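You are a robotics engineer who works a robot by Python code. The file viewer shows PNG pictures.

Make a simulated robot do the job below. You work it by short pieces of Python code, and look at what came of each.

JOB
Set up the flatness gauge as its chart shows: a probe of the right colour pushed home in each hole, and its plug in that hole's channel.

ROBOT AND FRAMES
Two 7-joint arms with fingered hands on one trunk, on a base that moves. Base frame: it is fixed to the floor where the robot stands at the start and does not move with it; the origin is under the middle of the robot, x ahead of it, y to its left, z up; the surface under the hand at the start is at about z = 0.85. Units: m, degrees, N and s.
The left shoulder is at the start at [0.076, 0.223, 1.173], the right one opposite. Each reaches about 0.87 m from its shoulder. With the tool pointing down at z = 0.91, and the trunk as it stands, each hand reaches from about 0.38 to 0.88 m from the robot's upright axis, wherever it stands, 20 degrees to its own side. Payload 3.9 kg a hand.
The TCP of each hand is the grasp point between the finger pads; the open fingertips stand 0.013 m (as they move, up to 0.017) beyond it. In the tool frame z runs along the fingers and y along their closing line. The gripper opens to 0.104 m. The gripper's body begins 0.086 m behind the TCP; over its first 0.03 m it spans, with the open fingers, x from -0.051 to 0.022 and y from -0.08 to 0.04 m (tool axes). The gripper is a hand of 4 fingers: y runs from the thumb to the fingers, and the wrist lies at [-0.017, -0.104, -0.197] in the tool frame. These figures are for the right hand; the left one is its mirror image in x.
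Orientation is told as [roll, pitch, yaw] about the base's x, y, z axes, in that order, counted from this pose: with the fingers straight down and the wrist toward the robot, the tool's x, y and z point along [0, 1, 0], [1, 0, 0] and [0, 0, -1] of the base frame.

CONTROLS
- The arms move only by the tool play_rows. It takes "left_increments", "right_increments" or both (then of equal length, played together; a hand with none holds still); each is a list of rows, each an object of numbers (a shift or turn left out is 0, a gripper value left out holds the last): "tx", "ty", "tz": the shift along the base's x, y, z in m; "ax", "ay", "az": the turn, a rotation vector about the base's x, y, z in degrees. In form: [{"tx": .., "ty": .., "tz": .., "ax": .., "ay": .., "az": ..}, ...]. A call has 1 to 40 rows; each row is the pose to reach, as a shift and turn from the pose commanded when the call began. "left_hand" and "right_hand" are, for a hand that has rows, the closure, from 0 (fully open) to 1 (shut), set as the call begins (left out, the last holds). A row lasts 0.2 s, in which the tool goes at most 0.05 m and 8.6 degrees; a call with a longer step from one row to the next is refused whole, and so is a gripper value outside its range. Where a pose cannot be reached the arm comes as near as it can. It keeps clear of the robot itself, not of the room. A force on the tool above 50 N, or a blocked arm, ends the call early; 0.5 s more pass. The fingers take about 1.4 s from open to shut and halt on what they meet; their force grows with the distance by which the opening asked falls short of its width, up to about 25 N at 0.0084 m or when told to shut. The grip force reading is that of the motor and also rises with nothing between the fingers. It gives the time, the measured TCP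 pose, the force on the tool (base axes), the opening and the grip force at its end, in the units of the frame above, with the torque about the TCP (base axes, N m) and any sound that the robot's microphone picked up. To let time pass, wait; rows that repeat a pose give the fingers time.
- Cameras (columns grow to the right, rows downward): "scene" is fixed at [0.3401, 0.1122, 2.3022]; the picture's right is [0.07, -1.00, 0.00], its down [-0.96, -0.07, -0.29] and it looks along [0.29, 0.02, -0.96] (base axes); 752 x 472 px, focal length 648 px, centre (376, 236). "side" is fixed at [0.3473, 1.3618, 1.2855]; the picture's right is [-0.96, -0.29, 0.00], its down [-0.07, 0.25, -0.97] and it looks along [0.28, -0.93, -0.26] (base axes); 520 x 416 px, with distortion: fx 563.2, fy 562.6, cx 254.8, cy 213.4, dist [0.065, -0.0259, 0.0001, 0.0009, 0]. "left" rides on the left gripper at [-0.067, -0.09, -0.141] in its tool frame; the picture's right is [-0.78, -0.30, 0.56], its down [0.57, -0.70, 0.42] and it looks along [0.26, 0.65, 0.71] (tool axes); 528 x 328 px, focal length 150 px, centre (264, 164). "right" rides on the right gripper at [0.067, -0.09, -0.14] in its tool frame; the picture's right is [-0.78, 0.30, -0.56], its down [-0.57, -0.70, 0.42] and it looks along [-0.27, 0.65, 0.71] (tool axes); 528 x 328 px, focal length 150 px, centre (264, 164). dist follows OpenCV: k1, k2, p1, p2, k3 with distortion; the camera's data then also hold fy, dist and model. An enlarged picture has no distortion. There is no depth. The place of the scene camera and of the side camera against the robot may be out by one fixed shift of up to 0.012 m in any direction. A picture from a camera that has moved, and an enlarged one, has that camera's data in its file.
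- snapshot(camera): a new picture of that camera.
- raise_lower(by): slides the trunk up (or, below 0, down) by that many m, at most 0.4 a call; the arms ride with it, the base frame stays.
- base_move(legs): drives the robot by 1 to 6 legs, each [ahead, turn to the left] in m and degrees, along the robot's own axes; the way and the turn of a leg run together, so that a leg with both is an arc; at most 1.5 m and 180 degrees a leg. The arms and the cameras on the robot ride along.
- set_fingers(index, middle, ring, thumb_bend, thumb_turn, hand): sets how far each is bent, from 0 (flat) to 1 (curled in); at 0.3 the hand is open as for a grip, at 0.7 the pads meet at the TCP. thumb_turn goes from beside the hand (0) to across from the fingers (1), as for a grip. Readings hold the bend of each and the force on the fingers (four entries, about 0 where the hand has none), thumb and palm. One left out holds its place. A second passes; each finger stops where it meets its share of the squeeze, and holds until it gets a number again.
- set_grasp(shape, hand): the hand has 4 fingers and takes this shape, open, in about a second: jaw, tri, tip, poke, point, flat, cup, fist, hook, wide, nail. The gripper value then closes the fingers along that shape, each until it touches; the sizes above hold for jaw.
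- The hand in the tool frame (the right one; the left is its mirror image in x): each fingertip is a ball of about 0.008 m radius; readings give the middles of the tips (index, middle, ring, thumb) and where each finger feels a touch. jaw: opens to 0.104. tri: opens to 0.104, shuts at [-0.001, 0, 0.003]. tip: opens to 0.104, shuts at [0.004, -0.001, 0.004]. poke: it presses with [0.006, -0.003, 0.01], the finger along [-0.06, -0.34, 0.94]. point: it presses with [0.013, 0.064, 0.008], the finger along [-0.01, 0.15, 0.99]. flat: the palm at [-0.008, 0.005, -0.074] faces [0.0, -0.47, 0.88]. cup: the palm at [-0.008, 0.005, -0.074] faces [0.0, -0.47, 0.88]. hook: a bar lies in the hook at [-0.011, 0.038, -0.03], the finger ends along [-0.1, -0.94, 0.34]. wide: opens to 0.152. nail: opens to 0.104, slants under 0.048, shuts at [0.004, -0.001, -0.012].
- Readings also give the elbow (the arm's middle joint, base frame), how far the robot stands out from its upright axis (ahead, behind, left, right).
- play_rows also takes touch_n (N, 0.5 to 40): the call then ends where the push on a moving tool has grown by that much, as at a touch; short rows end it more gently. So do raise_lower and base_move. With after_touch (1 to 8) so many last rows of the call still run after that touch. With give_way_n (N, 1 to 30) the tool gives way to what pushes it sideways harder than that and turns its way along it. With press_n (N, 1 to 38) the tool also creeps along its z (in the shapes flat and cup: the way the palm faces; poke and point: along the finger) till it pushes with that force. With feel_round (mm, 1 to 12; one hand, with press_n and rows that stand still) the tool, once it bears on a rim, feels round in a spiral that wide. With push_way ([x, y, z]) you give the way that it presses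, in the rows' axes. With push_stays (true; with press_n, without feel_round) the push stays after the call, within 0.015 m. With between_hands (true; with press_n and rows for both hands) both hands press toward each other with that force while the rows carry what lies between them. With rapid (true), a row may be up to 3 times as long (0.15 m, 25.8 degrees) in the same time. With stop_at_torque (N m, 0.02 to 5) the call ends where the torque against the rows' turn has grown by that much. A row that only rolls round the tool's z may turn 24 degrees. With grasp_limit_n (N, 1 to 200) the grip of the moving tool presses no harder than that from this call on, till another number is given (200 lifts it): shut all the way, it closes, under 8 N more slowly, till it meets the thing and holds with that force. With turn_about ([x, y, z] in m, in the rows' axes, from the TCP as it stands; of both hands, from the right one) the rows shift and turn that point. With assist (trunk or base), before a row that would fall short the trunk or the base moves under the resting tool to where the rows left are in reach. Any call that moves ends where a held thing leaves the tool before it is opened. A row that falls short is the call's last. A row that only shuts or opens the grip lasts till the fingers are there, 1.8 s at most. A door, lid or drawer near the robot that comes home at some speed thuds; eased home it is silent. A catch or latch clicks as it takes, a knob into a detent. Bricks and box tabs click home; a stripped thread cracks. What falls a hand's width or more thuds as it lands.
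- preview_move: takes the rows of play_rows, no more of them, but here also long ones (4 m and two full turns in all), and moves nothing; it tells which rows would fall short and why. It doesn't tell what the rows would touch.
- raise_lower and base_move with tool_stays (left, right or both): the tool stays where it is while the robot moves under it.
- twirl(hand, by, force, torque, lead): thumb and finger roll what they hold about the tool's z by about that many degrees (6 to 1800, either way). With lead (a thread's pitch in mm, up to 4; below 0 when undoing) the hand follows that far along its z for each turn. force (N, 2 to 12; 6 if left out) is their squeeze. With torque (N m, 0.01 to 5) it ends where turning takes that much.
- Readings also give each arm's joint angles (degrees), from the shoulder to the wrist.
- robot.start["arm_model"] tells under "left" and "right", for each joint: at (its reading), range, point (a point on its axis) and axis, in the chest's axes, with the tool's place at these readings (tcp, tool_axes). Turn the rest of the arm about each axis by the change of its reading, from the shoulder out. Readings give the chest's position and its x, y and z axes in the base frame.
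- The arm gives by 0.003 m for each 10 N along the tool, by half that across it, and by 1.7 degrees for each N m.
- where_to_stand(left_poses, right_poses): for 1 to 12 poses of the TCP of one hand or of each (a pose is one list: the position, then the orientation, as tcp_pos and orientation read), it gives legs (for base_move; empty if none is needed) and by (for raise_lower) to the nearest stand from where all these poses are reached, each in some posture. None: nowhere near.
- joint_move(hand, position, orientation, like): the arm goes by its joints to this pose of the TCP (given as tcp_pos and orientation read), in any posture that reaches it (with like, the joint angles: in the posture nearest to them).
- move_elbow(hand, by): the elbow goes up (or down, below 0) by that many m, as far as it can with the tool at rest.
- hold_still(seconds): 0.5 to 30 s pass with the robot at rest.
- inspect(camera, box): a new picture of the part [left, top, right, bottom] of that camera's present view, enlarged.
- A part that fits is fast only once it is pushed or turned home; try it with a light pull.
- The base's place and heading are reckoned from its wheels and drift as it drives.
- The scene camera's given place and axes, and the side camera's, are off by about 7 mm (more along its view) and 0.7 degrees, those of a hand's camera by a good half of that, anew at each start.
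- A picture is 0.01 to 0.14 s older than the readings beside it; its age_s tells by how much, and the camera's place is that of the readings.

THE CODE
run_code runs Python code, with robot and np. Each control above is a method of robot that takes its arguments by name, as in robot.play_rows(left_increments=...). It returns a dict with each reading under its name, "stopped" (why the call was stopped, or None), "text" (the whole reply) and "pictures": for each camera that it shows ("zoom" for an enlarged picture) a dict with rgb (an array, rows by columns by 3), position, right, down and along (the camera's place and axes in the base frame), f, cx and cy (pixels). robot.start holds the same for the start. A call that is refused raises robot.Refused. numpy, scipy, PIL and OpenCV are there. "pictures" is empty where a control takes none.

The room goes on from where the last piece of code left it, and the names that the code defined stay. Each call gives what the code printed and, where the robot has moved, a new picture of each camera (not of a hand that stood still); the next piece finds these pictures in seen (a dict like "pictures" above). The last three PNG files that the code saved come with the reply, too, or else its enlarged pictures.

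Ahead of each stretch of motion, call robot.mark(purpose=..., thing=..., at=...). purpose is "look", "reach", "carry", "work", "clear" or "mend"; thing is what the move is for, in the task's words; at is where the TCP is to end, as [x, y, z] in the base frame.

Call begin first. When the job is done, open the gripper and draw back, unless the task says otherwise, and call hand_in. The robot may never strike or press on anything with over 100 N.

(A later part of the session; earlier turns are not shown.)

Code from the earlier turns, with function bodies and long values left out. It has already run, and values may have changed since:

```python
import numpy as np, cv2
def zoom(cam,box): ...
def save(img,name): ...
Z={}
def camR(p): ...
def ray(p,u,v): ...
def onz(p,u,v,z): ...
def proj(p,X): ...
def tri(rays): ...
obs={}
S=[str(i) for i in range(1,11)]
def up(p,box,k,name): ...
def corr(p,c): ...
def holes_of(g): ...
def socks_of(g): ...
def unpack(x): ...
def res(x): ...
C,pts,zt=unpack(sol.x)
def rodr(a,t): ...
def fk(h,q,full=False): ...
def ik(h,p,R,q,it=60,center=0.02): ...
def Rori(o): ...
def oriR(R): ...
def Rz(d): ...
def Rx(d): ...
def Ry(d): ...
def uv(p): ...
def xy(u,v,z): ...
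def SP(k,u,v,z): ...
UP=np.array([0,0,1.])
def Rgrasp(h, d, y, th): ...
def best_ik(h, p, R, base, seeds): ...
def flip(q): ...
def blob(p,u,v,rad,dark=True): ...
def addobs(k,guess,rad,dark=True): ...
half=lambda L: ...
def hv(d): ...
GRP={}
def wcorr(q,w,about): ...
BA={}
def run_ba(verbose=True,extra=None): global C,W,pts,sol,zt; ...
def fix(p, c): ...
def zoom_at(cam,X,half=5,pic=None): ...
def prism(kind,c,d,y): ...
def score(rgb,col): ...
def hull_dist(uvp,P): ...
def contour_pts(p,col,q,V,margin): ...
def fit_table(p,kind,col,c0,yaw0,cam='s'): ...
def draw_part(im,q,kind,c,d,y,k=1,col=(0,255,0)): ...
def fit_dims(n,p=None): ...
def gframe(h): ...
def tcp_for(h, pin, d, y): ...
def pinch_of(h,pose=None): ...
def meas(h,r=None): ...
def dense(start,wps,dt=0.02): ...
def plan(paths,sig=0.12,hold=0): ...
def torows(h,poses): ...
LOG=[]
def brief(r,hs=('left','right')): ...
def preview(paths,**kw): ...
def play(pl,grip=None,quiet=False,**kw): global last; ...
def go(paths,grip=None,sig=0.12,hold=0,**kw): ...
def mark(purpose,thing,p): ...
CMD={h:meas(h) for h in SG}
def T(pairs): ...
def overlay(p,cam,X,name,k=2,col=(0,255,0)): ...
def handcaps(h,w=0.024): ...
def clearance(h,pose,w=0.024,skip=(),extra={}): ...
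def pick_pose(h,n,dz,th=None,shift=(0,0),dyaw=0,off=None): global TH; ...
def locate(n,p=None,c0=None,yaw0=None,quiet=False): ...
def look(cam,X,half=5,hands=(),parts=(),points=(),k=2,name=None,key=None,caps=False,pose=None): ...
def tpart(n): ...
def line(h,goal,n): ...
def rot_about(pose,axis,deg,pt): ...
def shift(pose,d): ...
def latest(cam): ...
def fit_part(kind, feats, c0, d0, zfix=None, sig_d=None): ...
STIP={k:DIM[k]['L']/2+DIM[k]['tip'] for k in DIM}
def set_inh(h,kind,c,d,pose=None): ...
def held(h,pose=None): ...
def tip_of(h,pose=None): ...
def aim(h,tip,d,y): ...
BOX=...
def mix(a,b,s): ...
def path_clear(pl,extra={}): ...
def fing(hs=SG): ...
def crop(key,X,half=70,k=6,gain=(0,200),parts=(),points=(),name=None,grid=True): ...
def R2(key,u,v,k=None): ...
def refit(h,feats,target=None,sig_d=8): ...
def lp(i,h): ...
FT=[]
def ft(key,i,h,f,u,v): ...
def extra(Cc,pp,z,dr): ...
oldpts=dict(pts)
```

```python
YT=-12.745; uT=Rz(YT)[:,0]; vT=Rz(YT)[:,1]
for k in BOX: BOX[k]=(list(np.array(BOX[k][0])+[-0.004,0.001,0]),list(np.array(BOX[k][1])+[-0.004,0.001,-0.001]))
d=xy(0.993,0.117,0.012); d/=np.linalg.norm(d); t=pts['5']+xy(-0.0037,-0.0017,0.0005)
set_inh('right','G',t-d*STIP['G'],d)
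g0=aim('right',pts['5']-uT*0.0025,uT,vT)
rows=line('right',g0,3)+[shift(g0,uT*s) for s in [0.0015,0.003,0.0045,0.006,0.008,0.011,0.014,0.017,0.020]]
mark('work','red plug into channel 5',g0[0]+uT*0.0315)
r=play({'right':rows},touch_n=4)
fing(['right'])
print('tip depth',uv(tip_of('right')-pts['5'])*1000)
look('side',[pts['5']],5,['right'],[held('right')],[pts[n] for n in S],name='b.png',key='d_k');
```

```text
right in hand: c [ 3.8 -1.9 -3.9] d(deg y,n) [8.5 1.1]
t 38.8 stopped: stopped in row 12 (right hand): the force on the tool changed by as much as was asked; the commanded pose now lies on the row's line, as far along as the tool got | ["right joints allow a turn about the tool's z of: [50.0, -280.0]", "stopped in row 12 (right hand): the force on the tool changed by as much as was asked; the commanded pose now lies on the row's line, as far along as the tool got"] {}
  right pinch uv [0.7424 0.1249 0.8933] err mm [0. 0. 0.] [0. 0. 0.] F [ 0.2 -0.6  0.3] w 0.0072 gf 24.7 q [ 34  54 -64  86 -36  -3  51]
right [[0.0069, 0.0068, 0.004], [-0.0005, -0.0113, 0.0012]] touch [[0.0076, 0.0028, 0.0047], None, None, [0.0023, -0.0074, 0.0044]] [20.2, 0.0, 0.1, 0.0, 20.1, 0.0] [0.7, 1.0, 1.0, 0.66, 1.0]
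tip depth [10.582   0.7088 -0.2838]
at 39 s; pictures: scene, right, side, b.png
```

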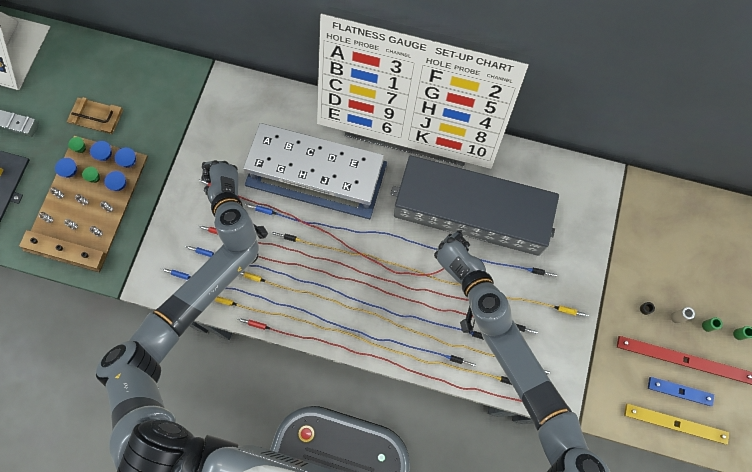

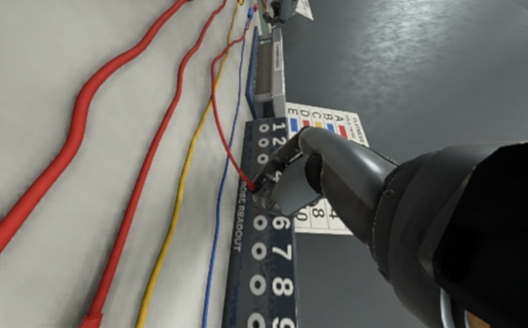

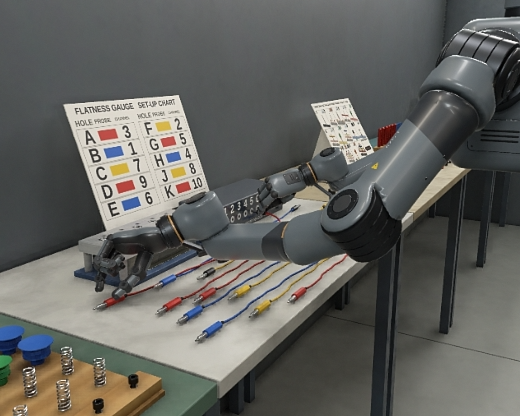

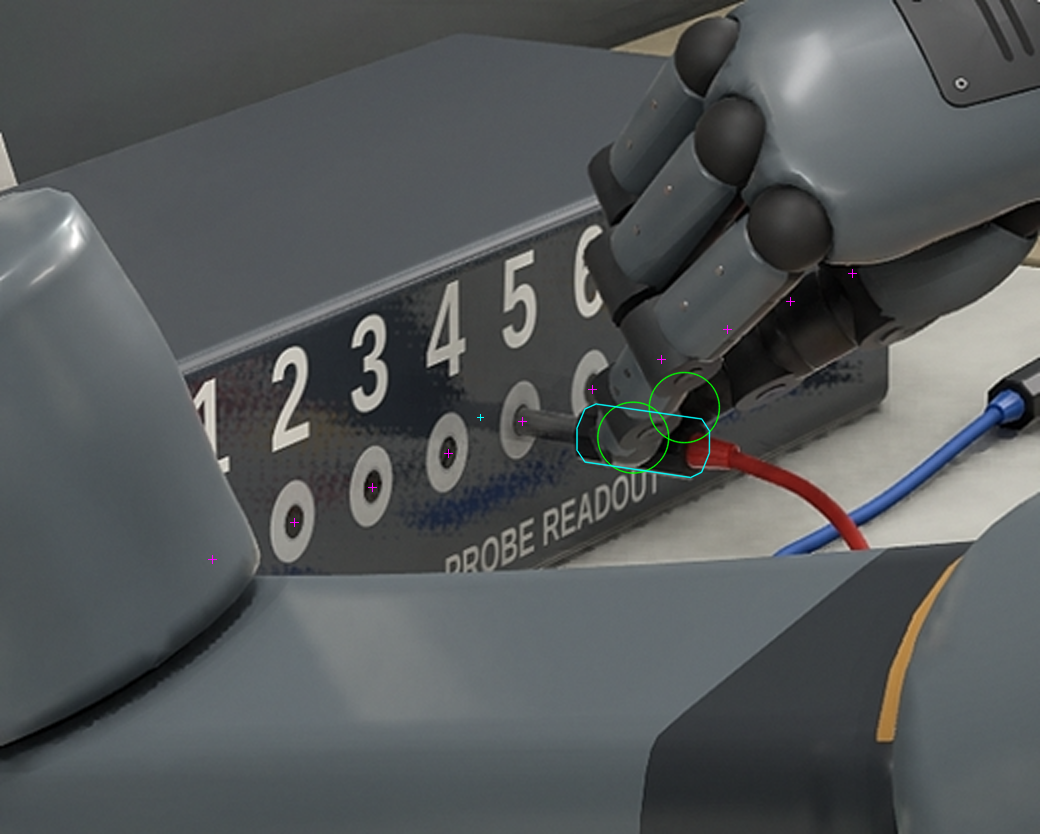

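```python
g=aim('right',pts['5']+uT*0.0106,uT,vT); g=(CMD['right'][0],g[1])
rows=[shift(g,uT*s) for s in [0.002,0.004,0.006,0.008,0.010]]
r=play({'right':rows},touch_n=16)
fing(['right'])
print('tip depth',uv(tip_of('right',meas('right'))-pts['5'])*1000)
look('side',[pts['5']],5,['right'],[held('right')],[pts[n] for n in S],name='b.png',key='d_k');
```

```text
t 40.8 stopped: stopped in row 5 (right hand): the held thing left the tool; the commanded pose is now the measured one | ["right joints allow a turn about the tool's z of: [50.0, -280.0]", 'stopped in row 5 (right hand): the held thing left the tool; the commanded pose is now the measured one'] {}
  right pinch uv [0.7542 0.1306 0.8979] err mm [0. 0. 0.] [0. 0. 0.] F [1.9 0.8 4.1] w 0.0001 gf 6.9 q [ 36  53 -65  84 -36  -3  52]
right [[0.007, 0.0071, 0.004], [-0.0037, -0.0027, 0.0021]] touch [None, None, None, [-0.0001, -0.0051, 0.0085]] [0.1, 0.0, 0.1, 0.1, 5.8, 0.1] [0.7, 0.93, 0.95, 0.7, 1.0]
tip depth [22.452   6.5157  4.4136]
at 41 s; pictures: scene, right, side, b.png
```

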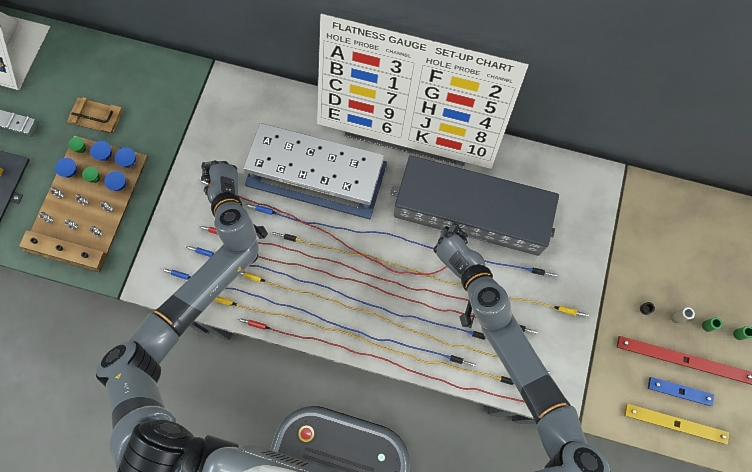

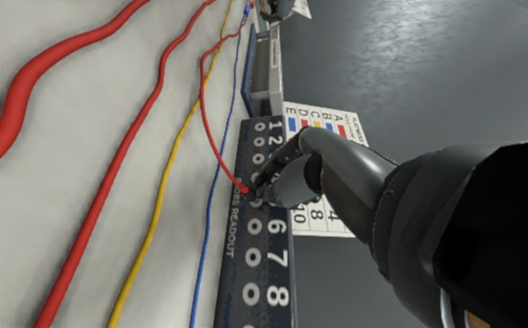

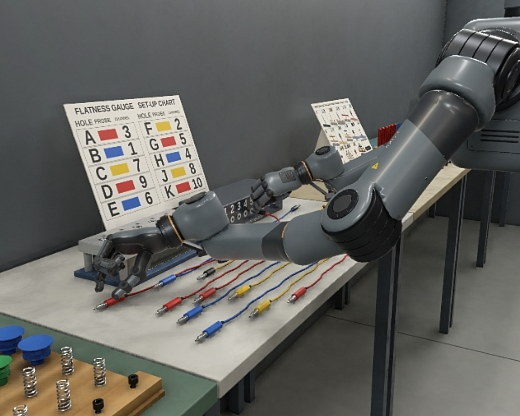

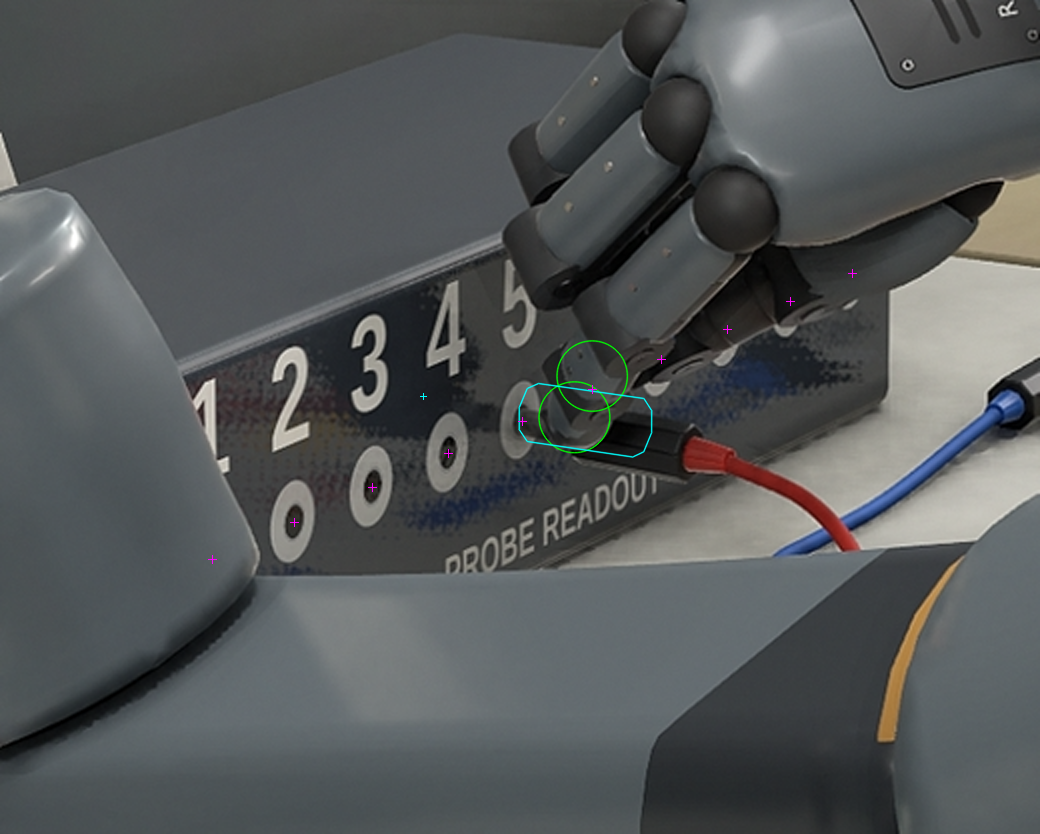

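```python
Rins=g[1]
def pinch_pose(h,pin,R): return (pin-R@gframe(h)[0],R)
pin=pts['5']+uT*(0.0115-0.029-0.0275+0.008)+vT*0.0015
g2=pinch_pose('right',pin,Rins)
mark('mend','red plug, a new grip on its axis',g2[0])
r=go({'right':[shift(CMD['right'],UP*0.003)+(0.006,),shift(g2,UP*0.007)+(0.04,),g2+(0.03,)]},{'right':0.76})
fing(['right'])
look('side',[pts['5']],5,['right'],[],[pts[n] for n in S],name='a.png',key='d_k')
look('right',[pinch_of('right')[0]],15,['right'],[],[pts[n] for n in S],name='b.png',key='r_k')
look('scene',[pts['5']],5,['right'],[],[pts[n] for n in S],name='c.png',key='s_k',k=2);
```

```text
t 44.1 stopped: None | ["right joints allow a turn about the tool's z of: [50.0, -280.0]"] {}
  right pinch uv [0.7402 0.1229 0.8877] err mm [-0.8 -0.4 -1.9] [ 0.2 -0.2  0.2] F [ 0.2 -0.2 -0.2] w 0.0256 gf 0.0 q [ 32  53 -62  86 -37  -2  50]
right [[0.0095, 0.0189, 0.0042], [0.0003, -0.0202, 0.0032]] touch None [0.0, 0.0, 0.1, 0.0, 0.0, 0.0] [0.61, 0.93, 0.95, 0.6, 1.0]
at 44 s; pictures: scene, right, side, a.png, b.png, c.png
```

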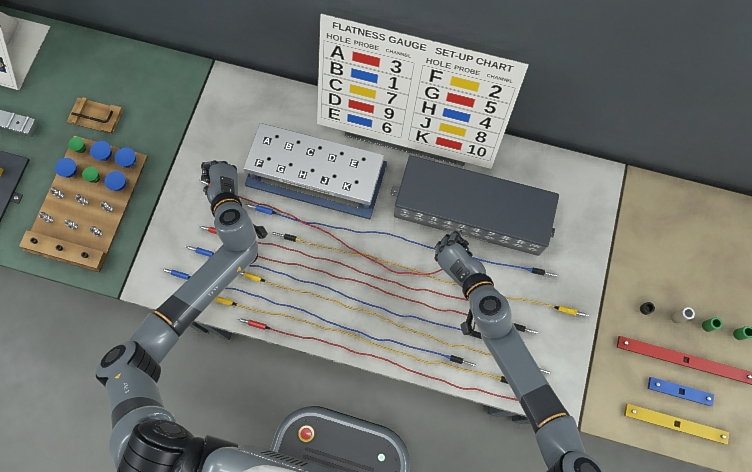

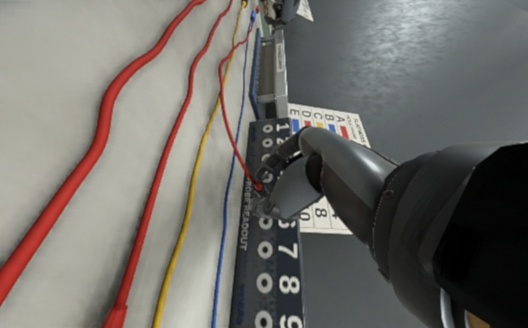

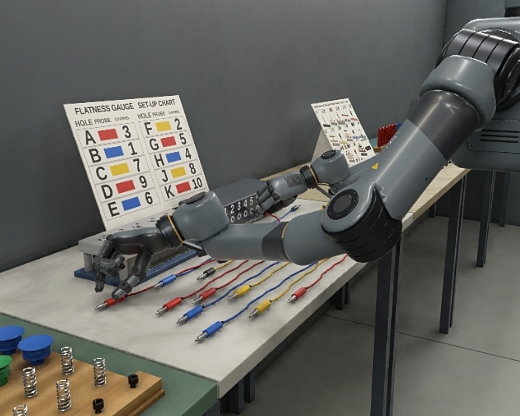

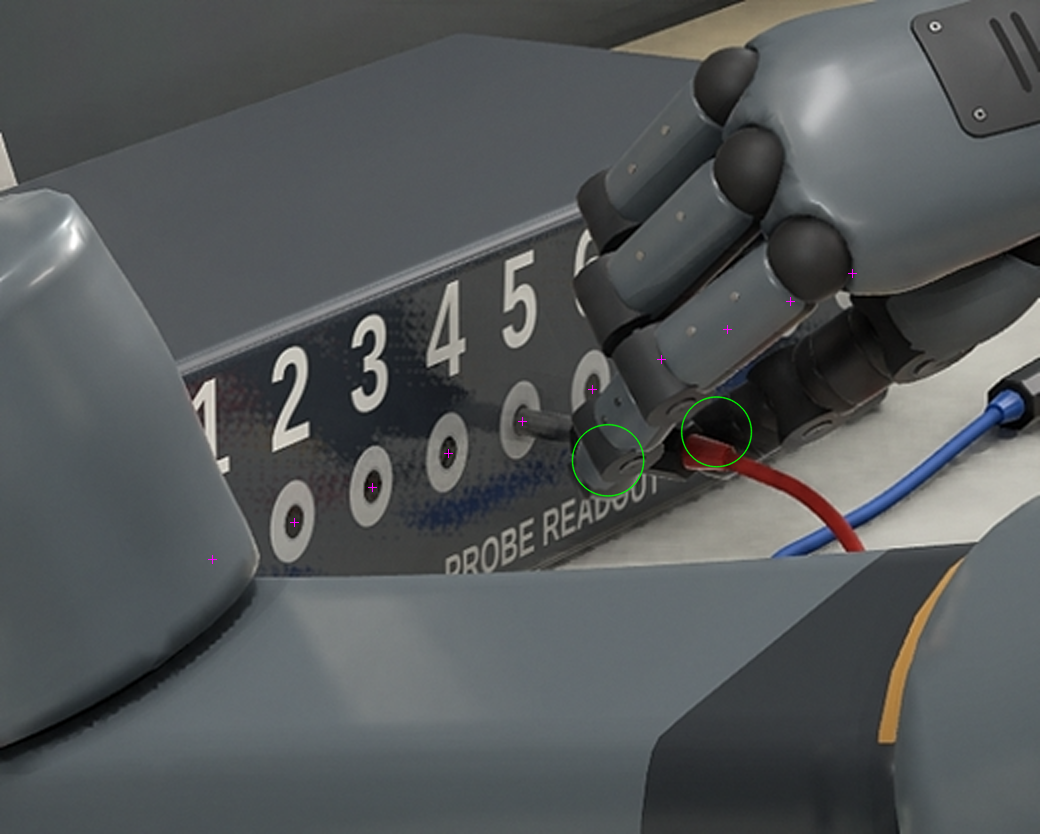

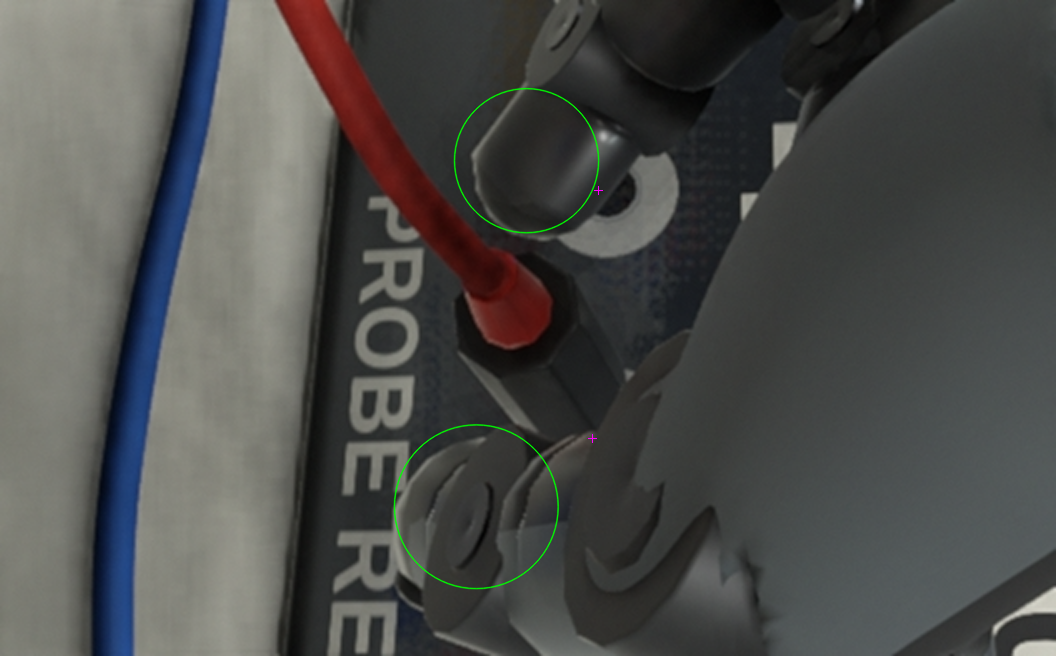

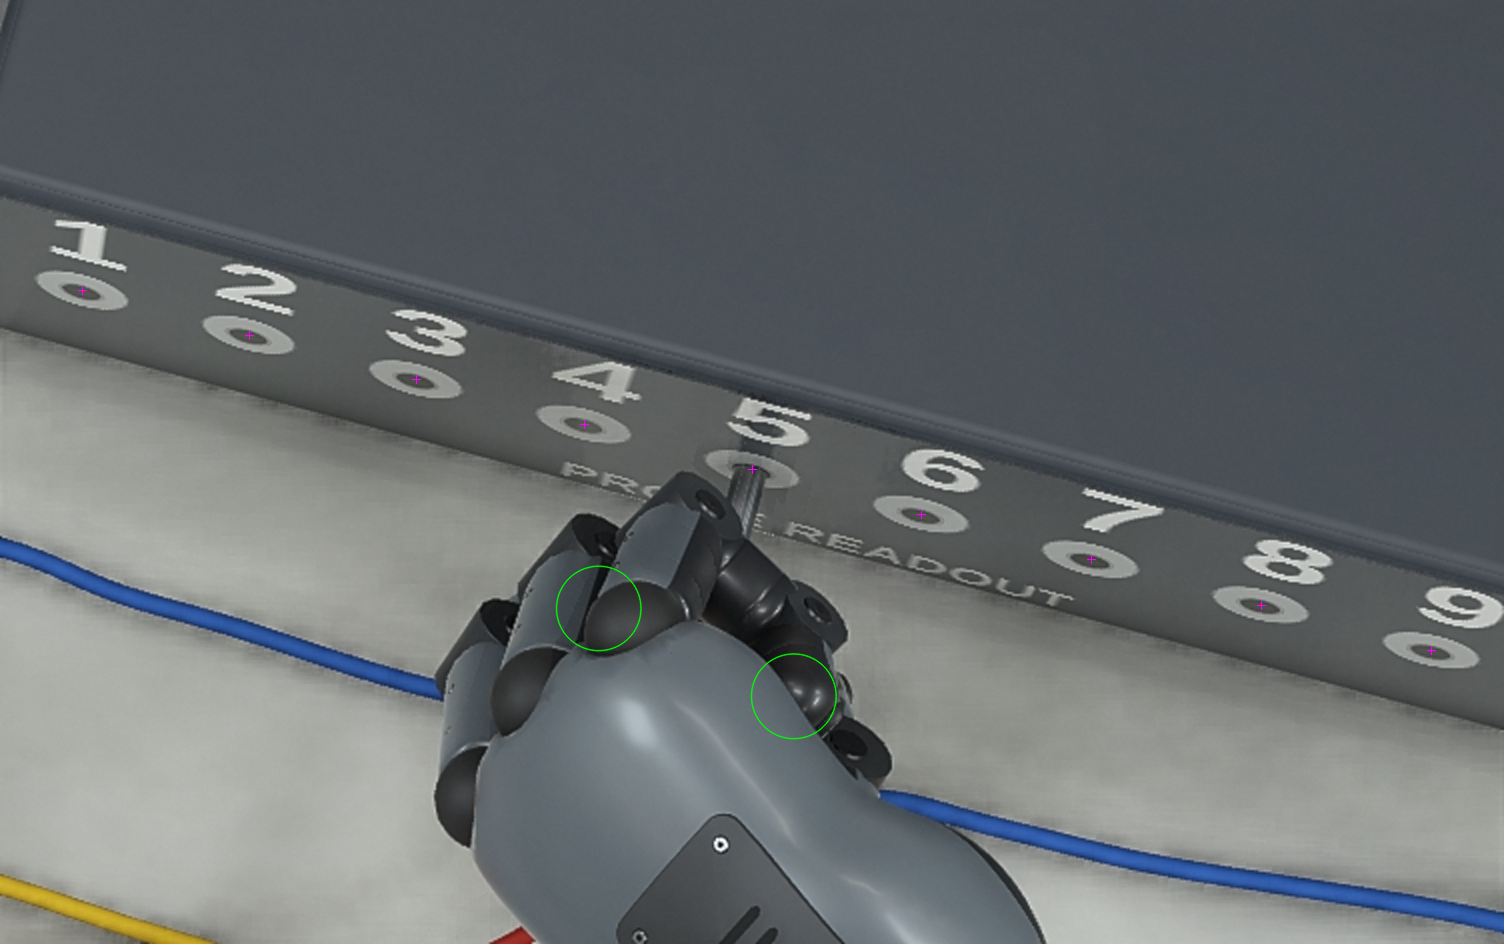

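```python
CMD['right']=shift(CMD['right'],xy(-0.0004,-0.0002,-0.0018))
g3=shift(CMD['right'],xy(0,-0.0005,0.0015))
r=play({'right':[g3]*3},{'right':1.0},grasp_limit_n=16); fing(['right'])
k='G'; set_inh('right','G',pts['5']+uT*(0.0115-STIP['G']),uT)
mark('work','red plug into channel 5',g3[0]+uT*0.0175)
def depth(h,n): 
    t=tip_of(h,meas(h))-pts[n]; print('tip - target mm',np.round(uv(t)*1000,1))
r=play({'right':[CMD['right']]*6},press_n=8,push_way=[float(v) for v in uT]); print(r['text'].split('\n')[-4:]); fing(['right']); depth('right','5'); print(r.get('right_mean force'))
look('side',[pts['5']],5,['right'],[held('right')],[pts[n] for n in S],name='a.png',key='d_k')
look('right',[pinch_of('right')[0]],15,['right'],[held('right',meas('right'))],[pts[n] for n in S],name='b.png',key='r_k');
```

```text
t 45.2 stopped: None | ["right joints allow a turn about the tool's z of: [50.0, -280.0]"] {}
  right pinch uv [0.7414 0.122  0.8894] err mm [ 0.8 -0.7  0.1] [ 0.2 -0.2  0.2] F [-0.6  0.7 -0.1] w 0.0103 gf 16.6 q [ 32  54 -62  86 -37  -2  50]
right [[0.0088, 0.01, 0.0044], [-0.0012, -0.0123, 0.002]] touch [[0.0064, 0.0055, 0.0039], None, None, [0.0017, -0.0082, 0.003]] [11.0, 0.0, 0.0, 0.0, 10.6, 0.0] [0.68, 0.94, 0.96, 0.66, 1.0]
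right in hand: c [6.2 0.1 0.4] d(deg y,n) [8.5 1.1]
t 46.8 stopped: None | ["right joints allow a turn about the tool's z of: [50.0, -280.0]"] {}
  right pinch uv [0.7444 0.1221 0.8888] err mm [0. 0. 0.] [0. 0. 0.] F [-4.   0.5 -0.1] w 0.0087 gf 16.4 q [ 33  53 -62  85 -36  -1  50]
['robot x, y, heading: [0.154, 0.2457, -13.6]', 'stands out: [0.684, 0.237, 0.472, 0.496]', 'chest position: [0.1516, 0.2454, 1.2703]', 'chest axes: [[0.971, -0.239, 0.0005], [0.239, 0.971, 0.0], [-0.0005, 0.0001, 1.0]]']
right [[0.0088, 0.01, 0.0044], [-0.001, -0.0117, 0.0021]] touch [[0.0065, 0.0063, 0.0041], None, None, [0.0015, -0.007, 0.0032]] [15.1, 0.0, 0.1, 0.0, 15.1, 0.0] [0.68, 1.0, 1.0, 0.66, 1.0]
tip - target mm [15.4 -0.1 -0.5]
[-3.23, 0.2, -0.07]
at 47 s; pictures: scene, right, side, a.png, b.png
```

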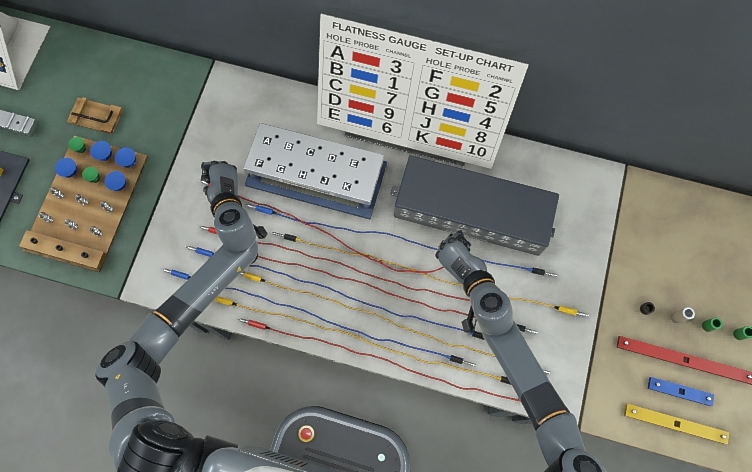

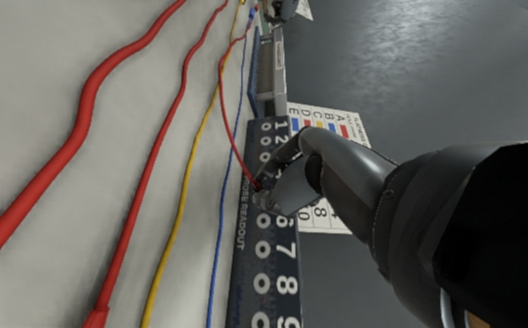

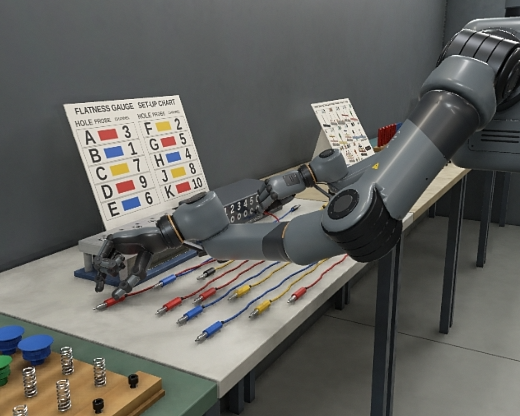

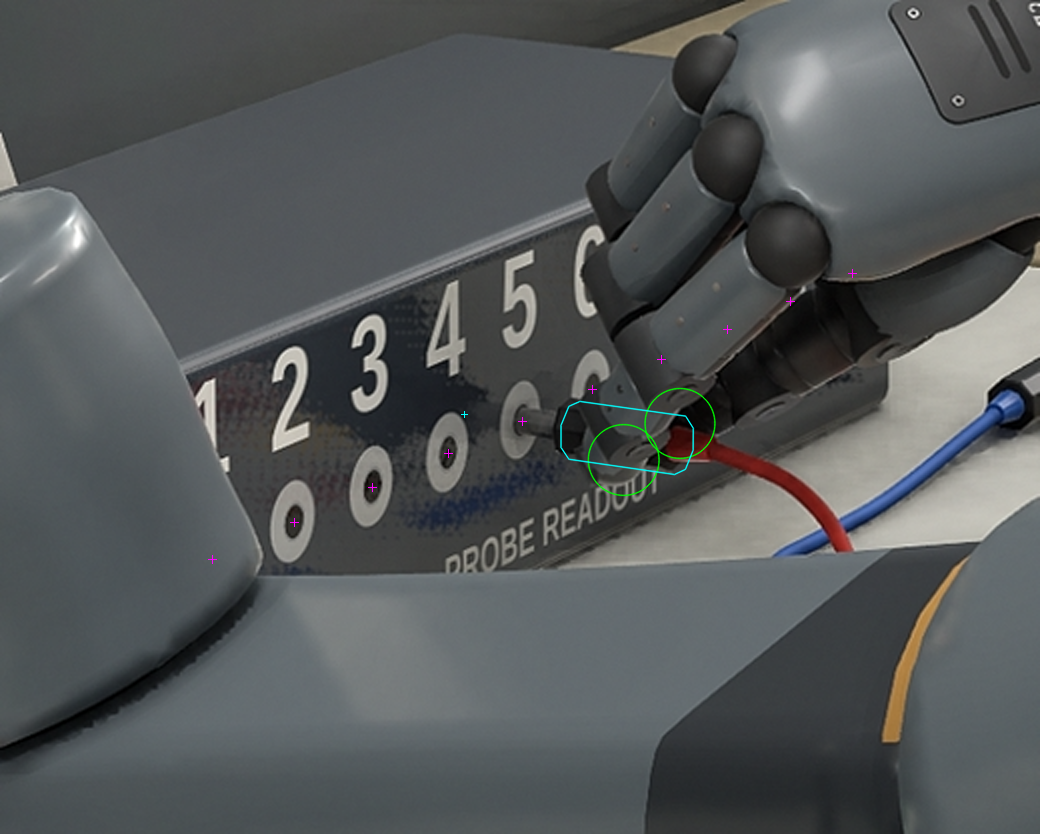

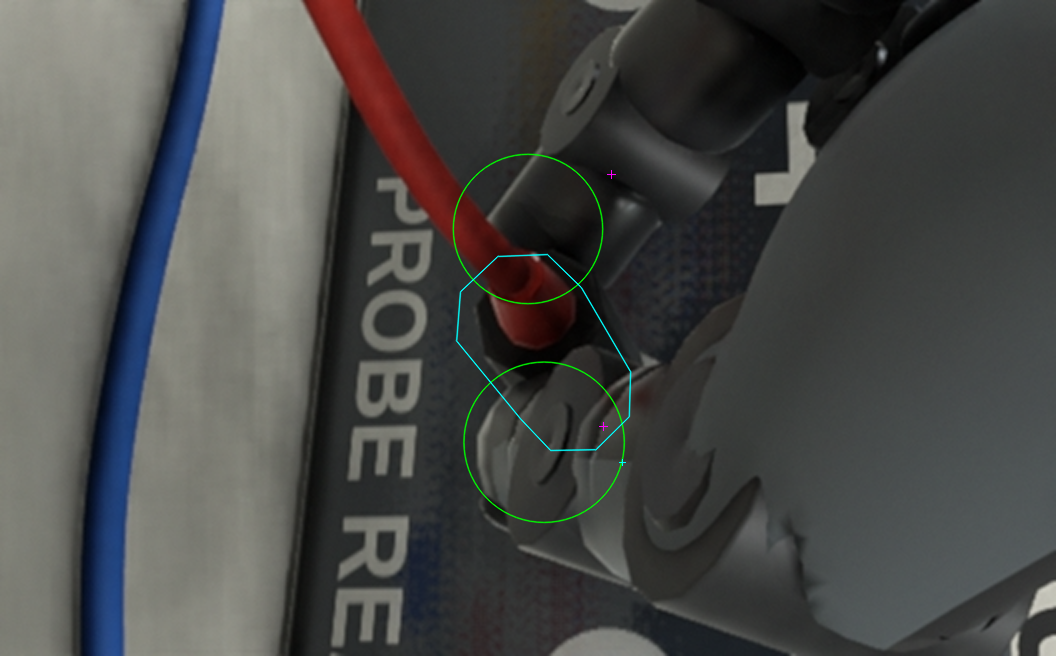

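```python
g=CMD['right']
rows=[shift(g,uT*s) for s in [0.002,0.004,0.006,0.008,0.0095,0.011,0.012,0.013,0.014,0.015,0.016]]
r=play({'right':rows},touch_n=8); fing(['right']); depth('right','5'); print(r['text'])
look('side',[pts['5']],5,['right'],[held('right')],[pts[n] for n in S],name='a.png',key='d_k')
look('right',[pinch_of('right')[0]],15,['right'],[held('right',meas('right'))],[pts[n] for n in S],name='b.png',key='r_k');
```

```text
t 48.3 stopped: stopped in row 5 (right hand): the force on the tool changed by as much as was asked; the commanded pose now lies on the row's line, as far along as the tool got | ["right joints allow a turn about the tool's z of: [50.0, -280.0]", "stopped in row 5 (right hand): the force on the tool changed by as much as was asked; the commanded pose now lies on the row's line, as far along as the tool got"] {}
  right pinch uv [0.7506 0.1234 0.8906] err mm [0. 0. 0.] [0. 0. 0.] F [-0.5 -1.3 -0.4] w 0.009 gf 16.2 q [ 34  53 -63  84 -36  -1  50]
right [[0.0088, 0.01, 0.0044], [-0.0012, -0.0126, 0.002]] touch [[0.0059, 0.005, 0.0039], None, None, [0.0019, -0.0082, 0.0034]] [15.1, 0.0, 0.0, 0.0, 15.5, 0.1] [0.69, 1.0, 1.0, 0.66, 1.0]
tip - target mm [21.5  1.   0.9]
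time_s: 48.3
left_tcp_pos: [0.8796, 0.5324, 0.8833]
left_orientation: [43.3, -13.1, -8.0]
left_wrist_force: [-0.4, -0.4, 0.6]
left_wrist_torque: [0.02, 0.01, -0.01]
left_grip_width: 0.0267
left_finger_force: 0.0
left_shape: tip
left_bend: [0.61, 0.93, 0.95, 0.6, 1.0]
left_finger forces: [0.0, 0.0, 0.1, 0.1, 0.1, 0.0]
left_fingertips: [[-0.009, 0.0201, 0.0034], [0.0111, -0.0046, -0.0455], [0.0299, -0.0069, -0.055], [-0.0001, -0.0223, 0.0028]]
left_joint angles: [17.3, 41.0, -32.4, 77.8, -23.1, -59.9, 44.9]
left_elbow: [0.4235, 0.585, 1.0594]
right_tcp_pos: [0.759, -0.0459, 0.8961]
right_orientation: [-43.3, -13.2, 59.9]
right_wrist_force: [-0.8, -1.2, -0.4]
right_wrist_torque: [-0.01, -0.01, -0.01]
right_grip_width: 0.009
right_finger_force: 16.2
right_shape: tip
right_bend: [0.69, 1.0, 1.0, 0.66, 1.0]
right_finger forces: [15.1, 0.0, 0.0, 0.0, 15.5, 0.1]
right_fingertips: [[0.0088, 0.01, 0.0044], [-0.0116, -0.0022, -0.0571], [-0.0298, -0.0042, -0.0649], [-0.0012, -0.0126, 0.002]]
right_touch: [[0.0059, 0.005, 0.0039], -, -, [0.0019, -0.0082, 0.0034]]
right_joint angles: [33.9, 52.8, -62.9, 83.8, -35.7, -1.3, 50.2]
right_elbow: [0.2751, -0.22, 1.1252]
right joints allow a turn about the tool's z of: [50.0, -280.0]
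trunk travel left (down, up): [-0.723, 0.217]
robot x, y, heading: [0.1541, 0.2456, -13.6]
stands out: [0.685, 0.237, 0.472, 0.494]
chest position: [0.1519, 0.2451, 1.2703]
chest axes: [[0.9711, -0.2386, 0.0003], [0.2386, 0.9711, 0.0002], [-0.0004, -0.0001, 1.0]]
stopped in row 5 (right hand): the force on the tool changed by as much as was asked; the commanded pose now lies on the row's line, as far along as the tool got
at 48 s; pictures: scene, right, side, a.png, b.png
```

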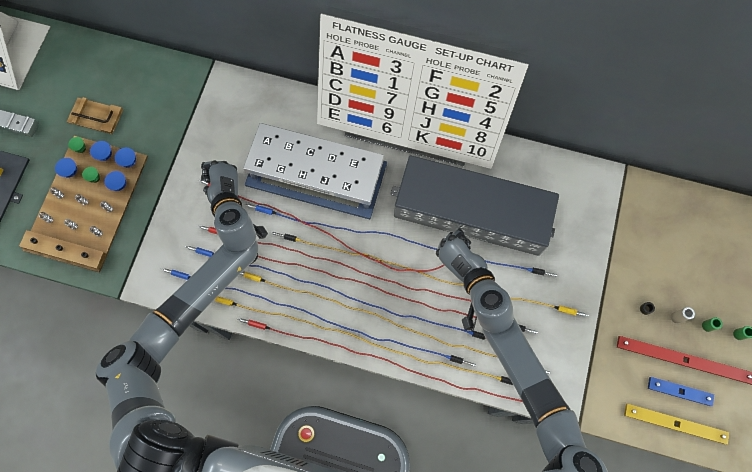

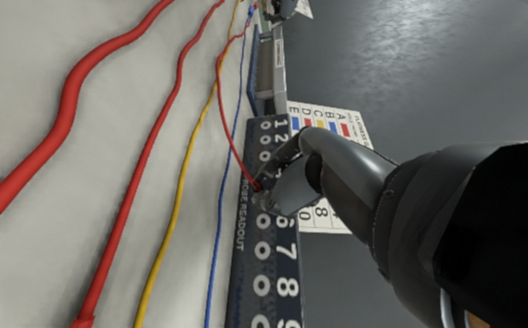

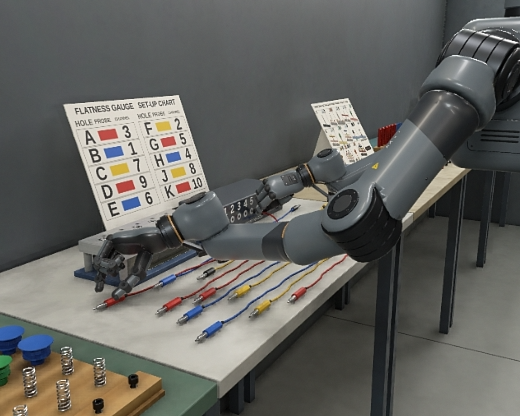

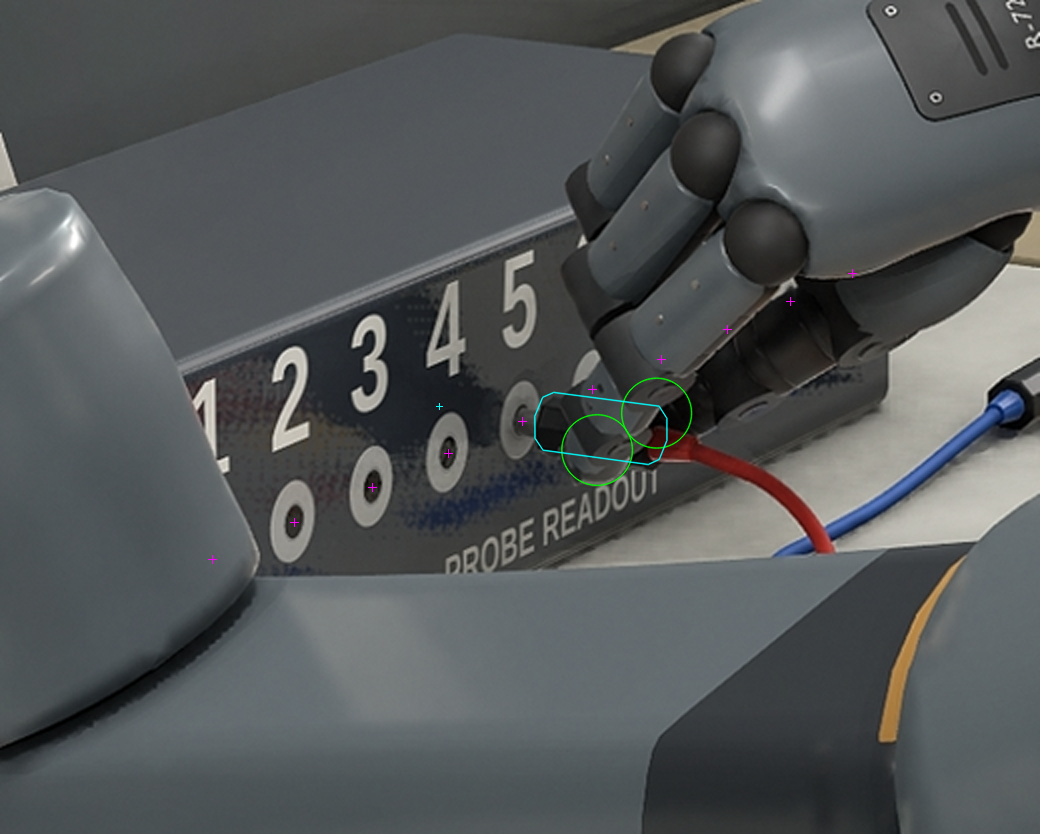

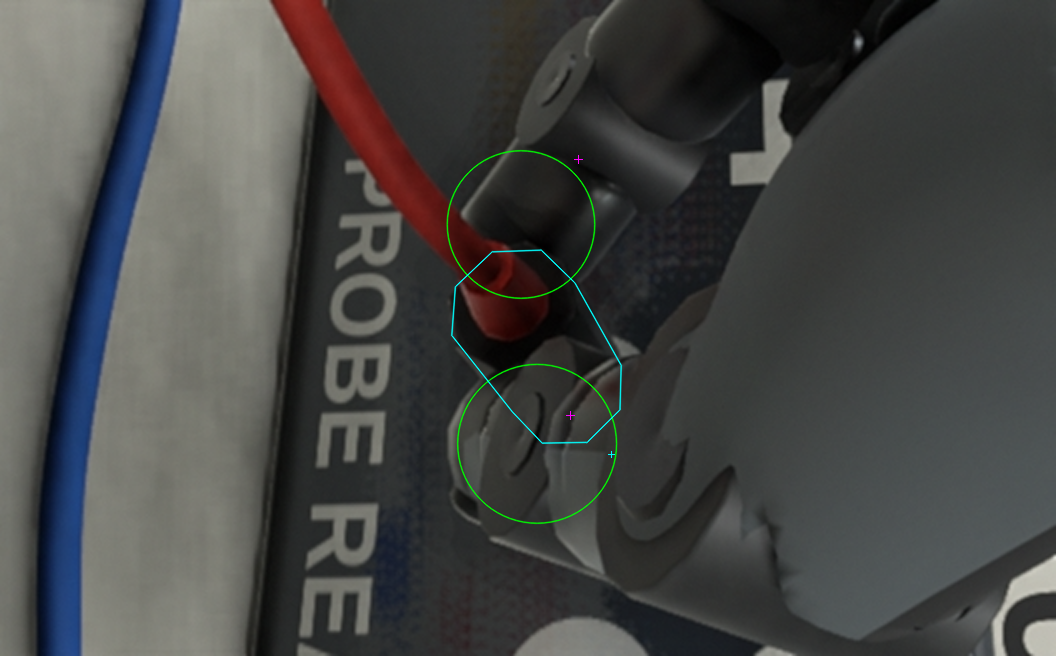

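```python
r=play({'right':[CMD['right']]*8},press_n=14,push_way=[float(v) for v in uT]); fing(['right']); depth('right','5'); print(r.get('right_mean force'),r['text'].split('\n')[-2:])
look('side',[pts['5']],5,['right'],[held('right')],[pts[n] for n in S],name='a.png',key='d_k')
look('right',[pinch_of('right')[0]],15,['right'],[held('right',meas('right'))],[pts[n] for n in S],name='b.png',key='r_k');
```

```text
t 50.3 stopped: None | ["right joints allow a turn about the tool's z of: [50.0, -280.0]"] {}
  right pinch uv [0.7563 0.1227 0.8895] err mm [0. 0. 0.] [0. 0. 0.] F [-10.    0.7  -0.6] w 0.0091 gf 15.3 q [ 35  52 -63  82 -35  -1  50]
right [[0.0088, 0.01, 0.0044], [-0.0001, -0.0135, 0.0023]] touch [[0.0064, 0.0059, 0.0036], None, None, [0.002, -0.0077, 0.0031]] [17.2, 0.0, 0.0, 0.1, 16.6, 0.0] [0.69, 1.0, 1.0, 0.66, 1.0]
tip - target mm [27.2  0.2  0.1]
[-7.83, 2.55, -0.02] ['chest position: [0.1518, 0.245, 1.2722]', 'chest axes: [[0.971, -0.2389, 0.0013], [0.2389, 0.971, -0.0001], [-0.0012, 0.0004, 1.0]]']
at 50 s; pictures: scene, right, side, a.png, b.png
```

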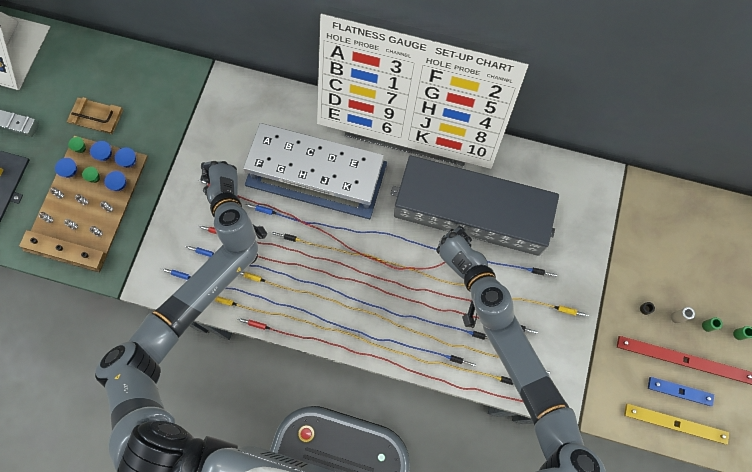

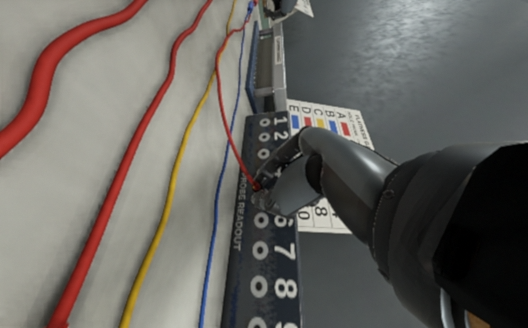

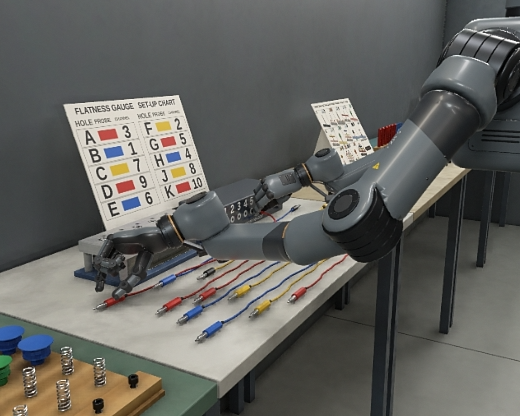

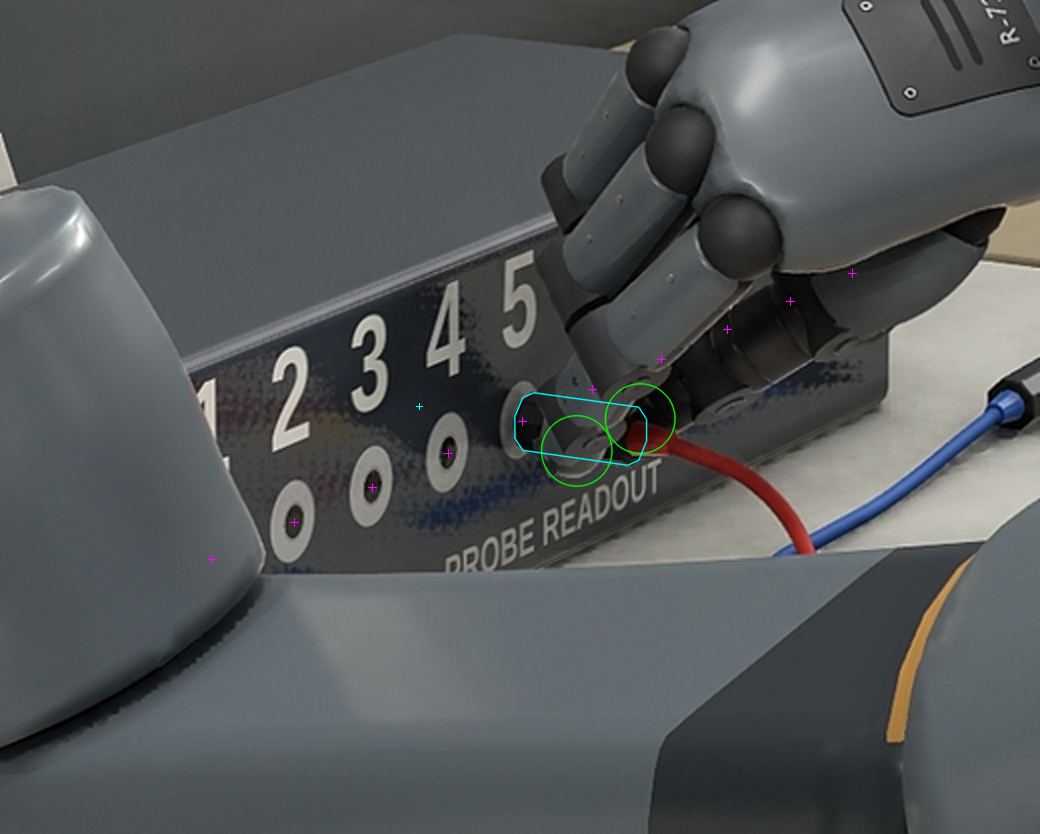

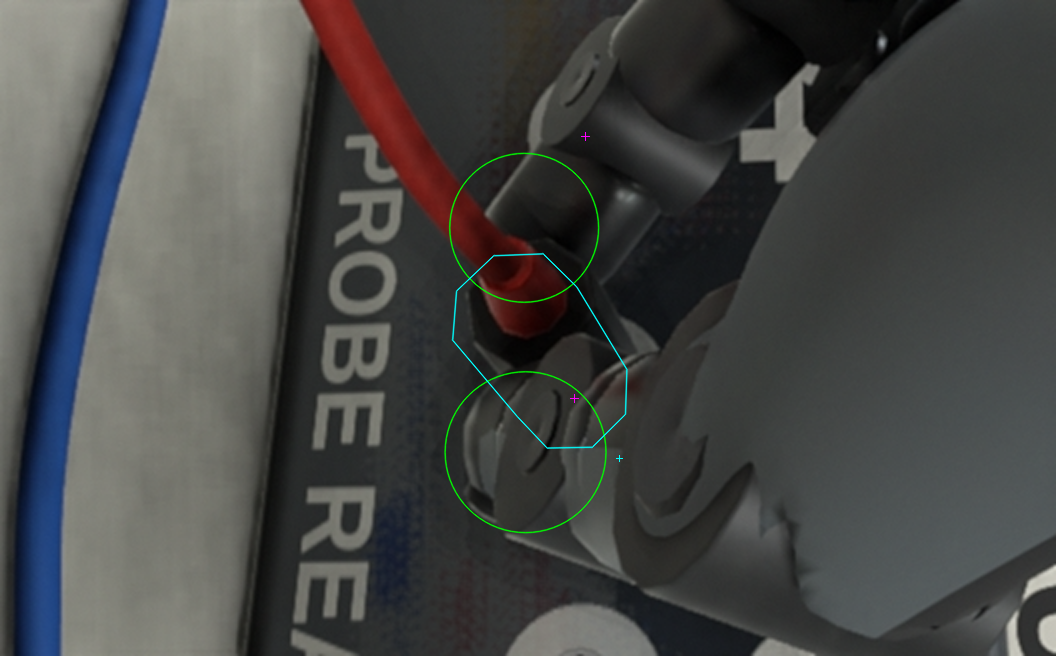

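```python
r=play({'right':[CMD['right']]*7},press_n=15,push_way=[float(v) for v in uT]); fing(['right']); depth('right','5'); print(r.get('right_mean force'),r['text'].split('\n')[-2:])
look('side',[pts['5']],5,['right'],[held('right')],[pts[n] for n in S],key='d_k')
crop('d_k',pts['5']-uT*0.012,70,6,(10,170),points=[pts['5']],name='a.png')
look('right',[pinch_of('right')[0]],15,['right'],[held('right',meas('right'))],[pts[n] for n in S],name='b.png',key='r_k');
```

```text
t 51.8 stopped: None | ["right joints allow a turn about the tool's z of: [50.0, -280.0]"] {}
  right pinch uv [0.7589 0.1225 0.8905] err mm [0. 0. 0.] [0. 0. 0.] F [-14.5  -0.5   0.6] w 0.0091 gf 16.2 q [ 35  51 -63  81 -35   0  50]
right [[0.0088, 0.01, 0.0044], [-0.0001, -0.0135, 0.0023]] touch [[0.0063, 0.0059, 0.0038], None, None, [0.0034, -0.0075, 0.0033]] [17.8, 0.0, 0.0, 0.0, 18.4, 0.1] [0.69, 1.0, 1.0, 0.66, 1.0]
tip - target mm [29.8  0.3  0.8]
[-11.15, 2.82, 0.58] ['chest axes: [[0.971, -0.2391, 0.0023], [0.2391, 0.971, 0.0], [-0.0023, 0.0006, 1.0]]', 'heard: snap']
at 52 s; pictures: scene, side, a.png, b.png
```

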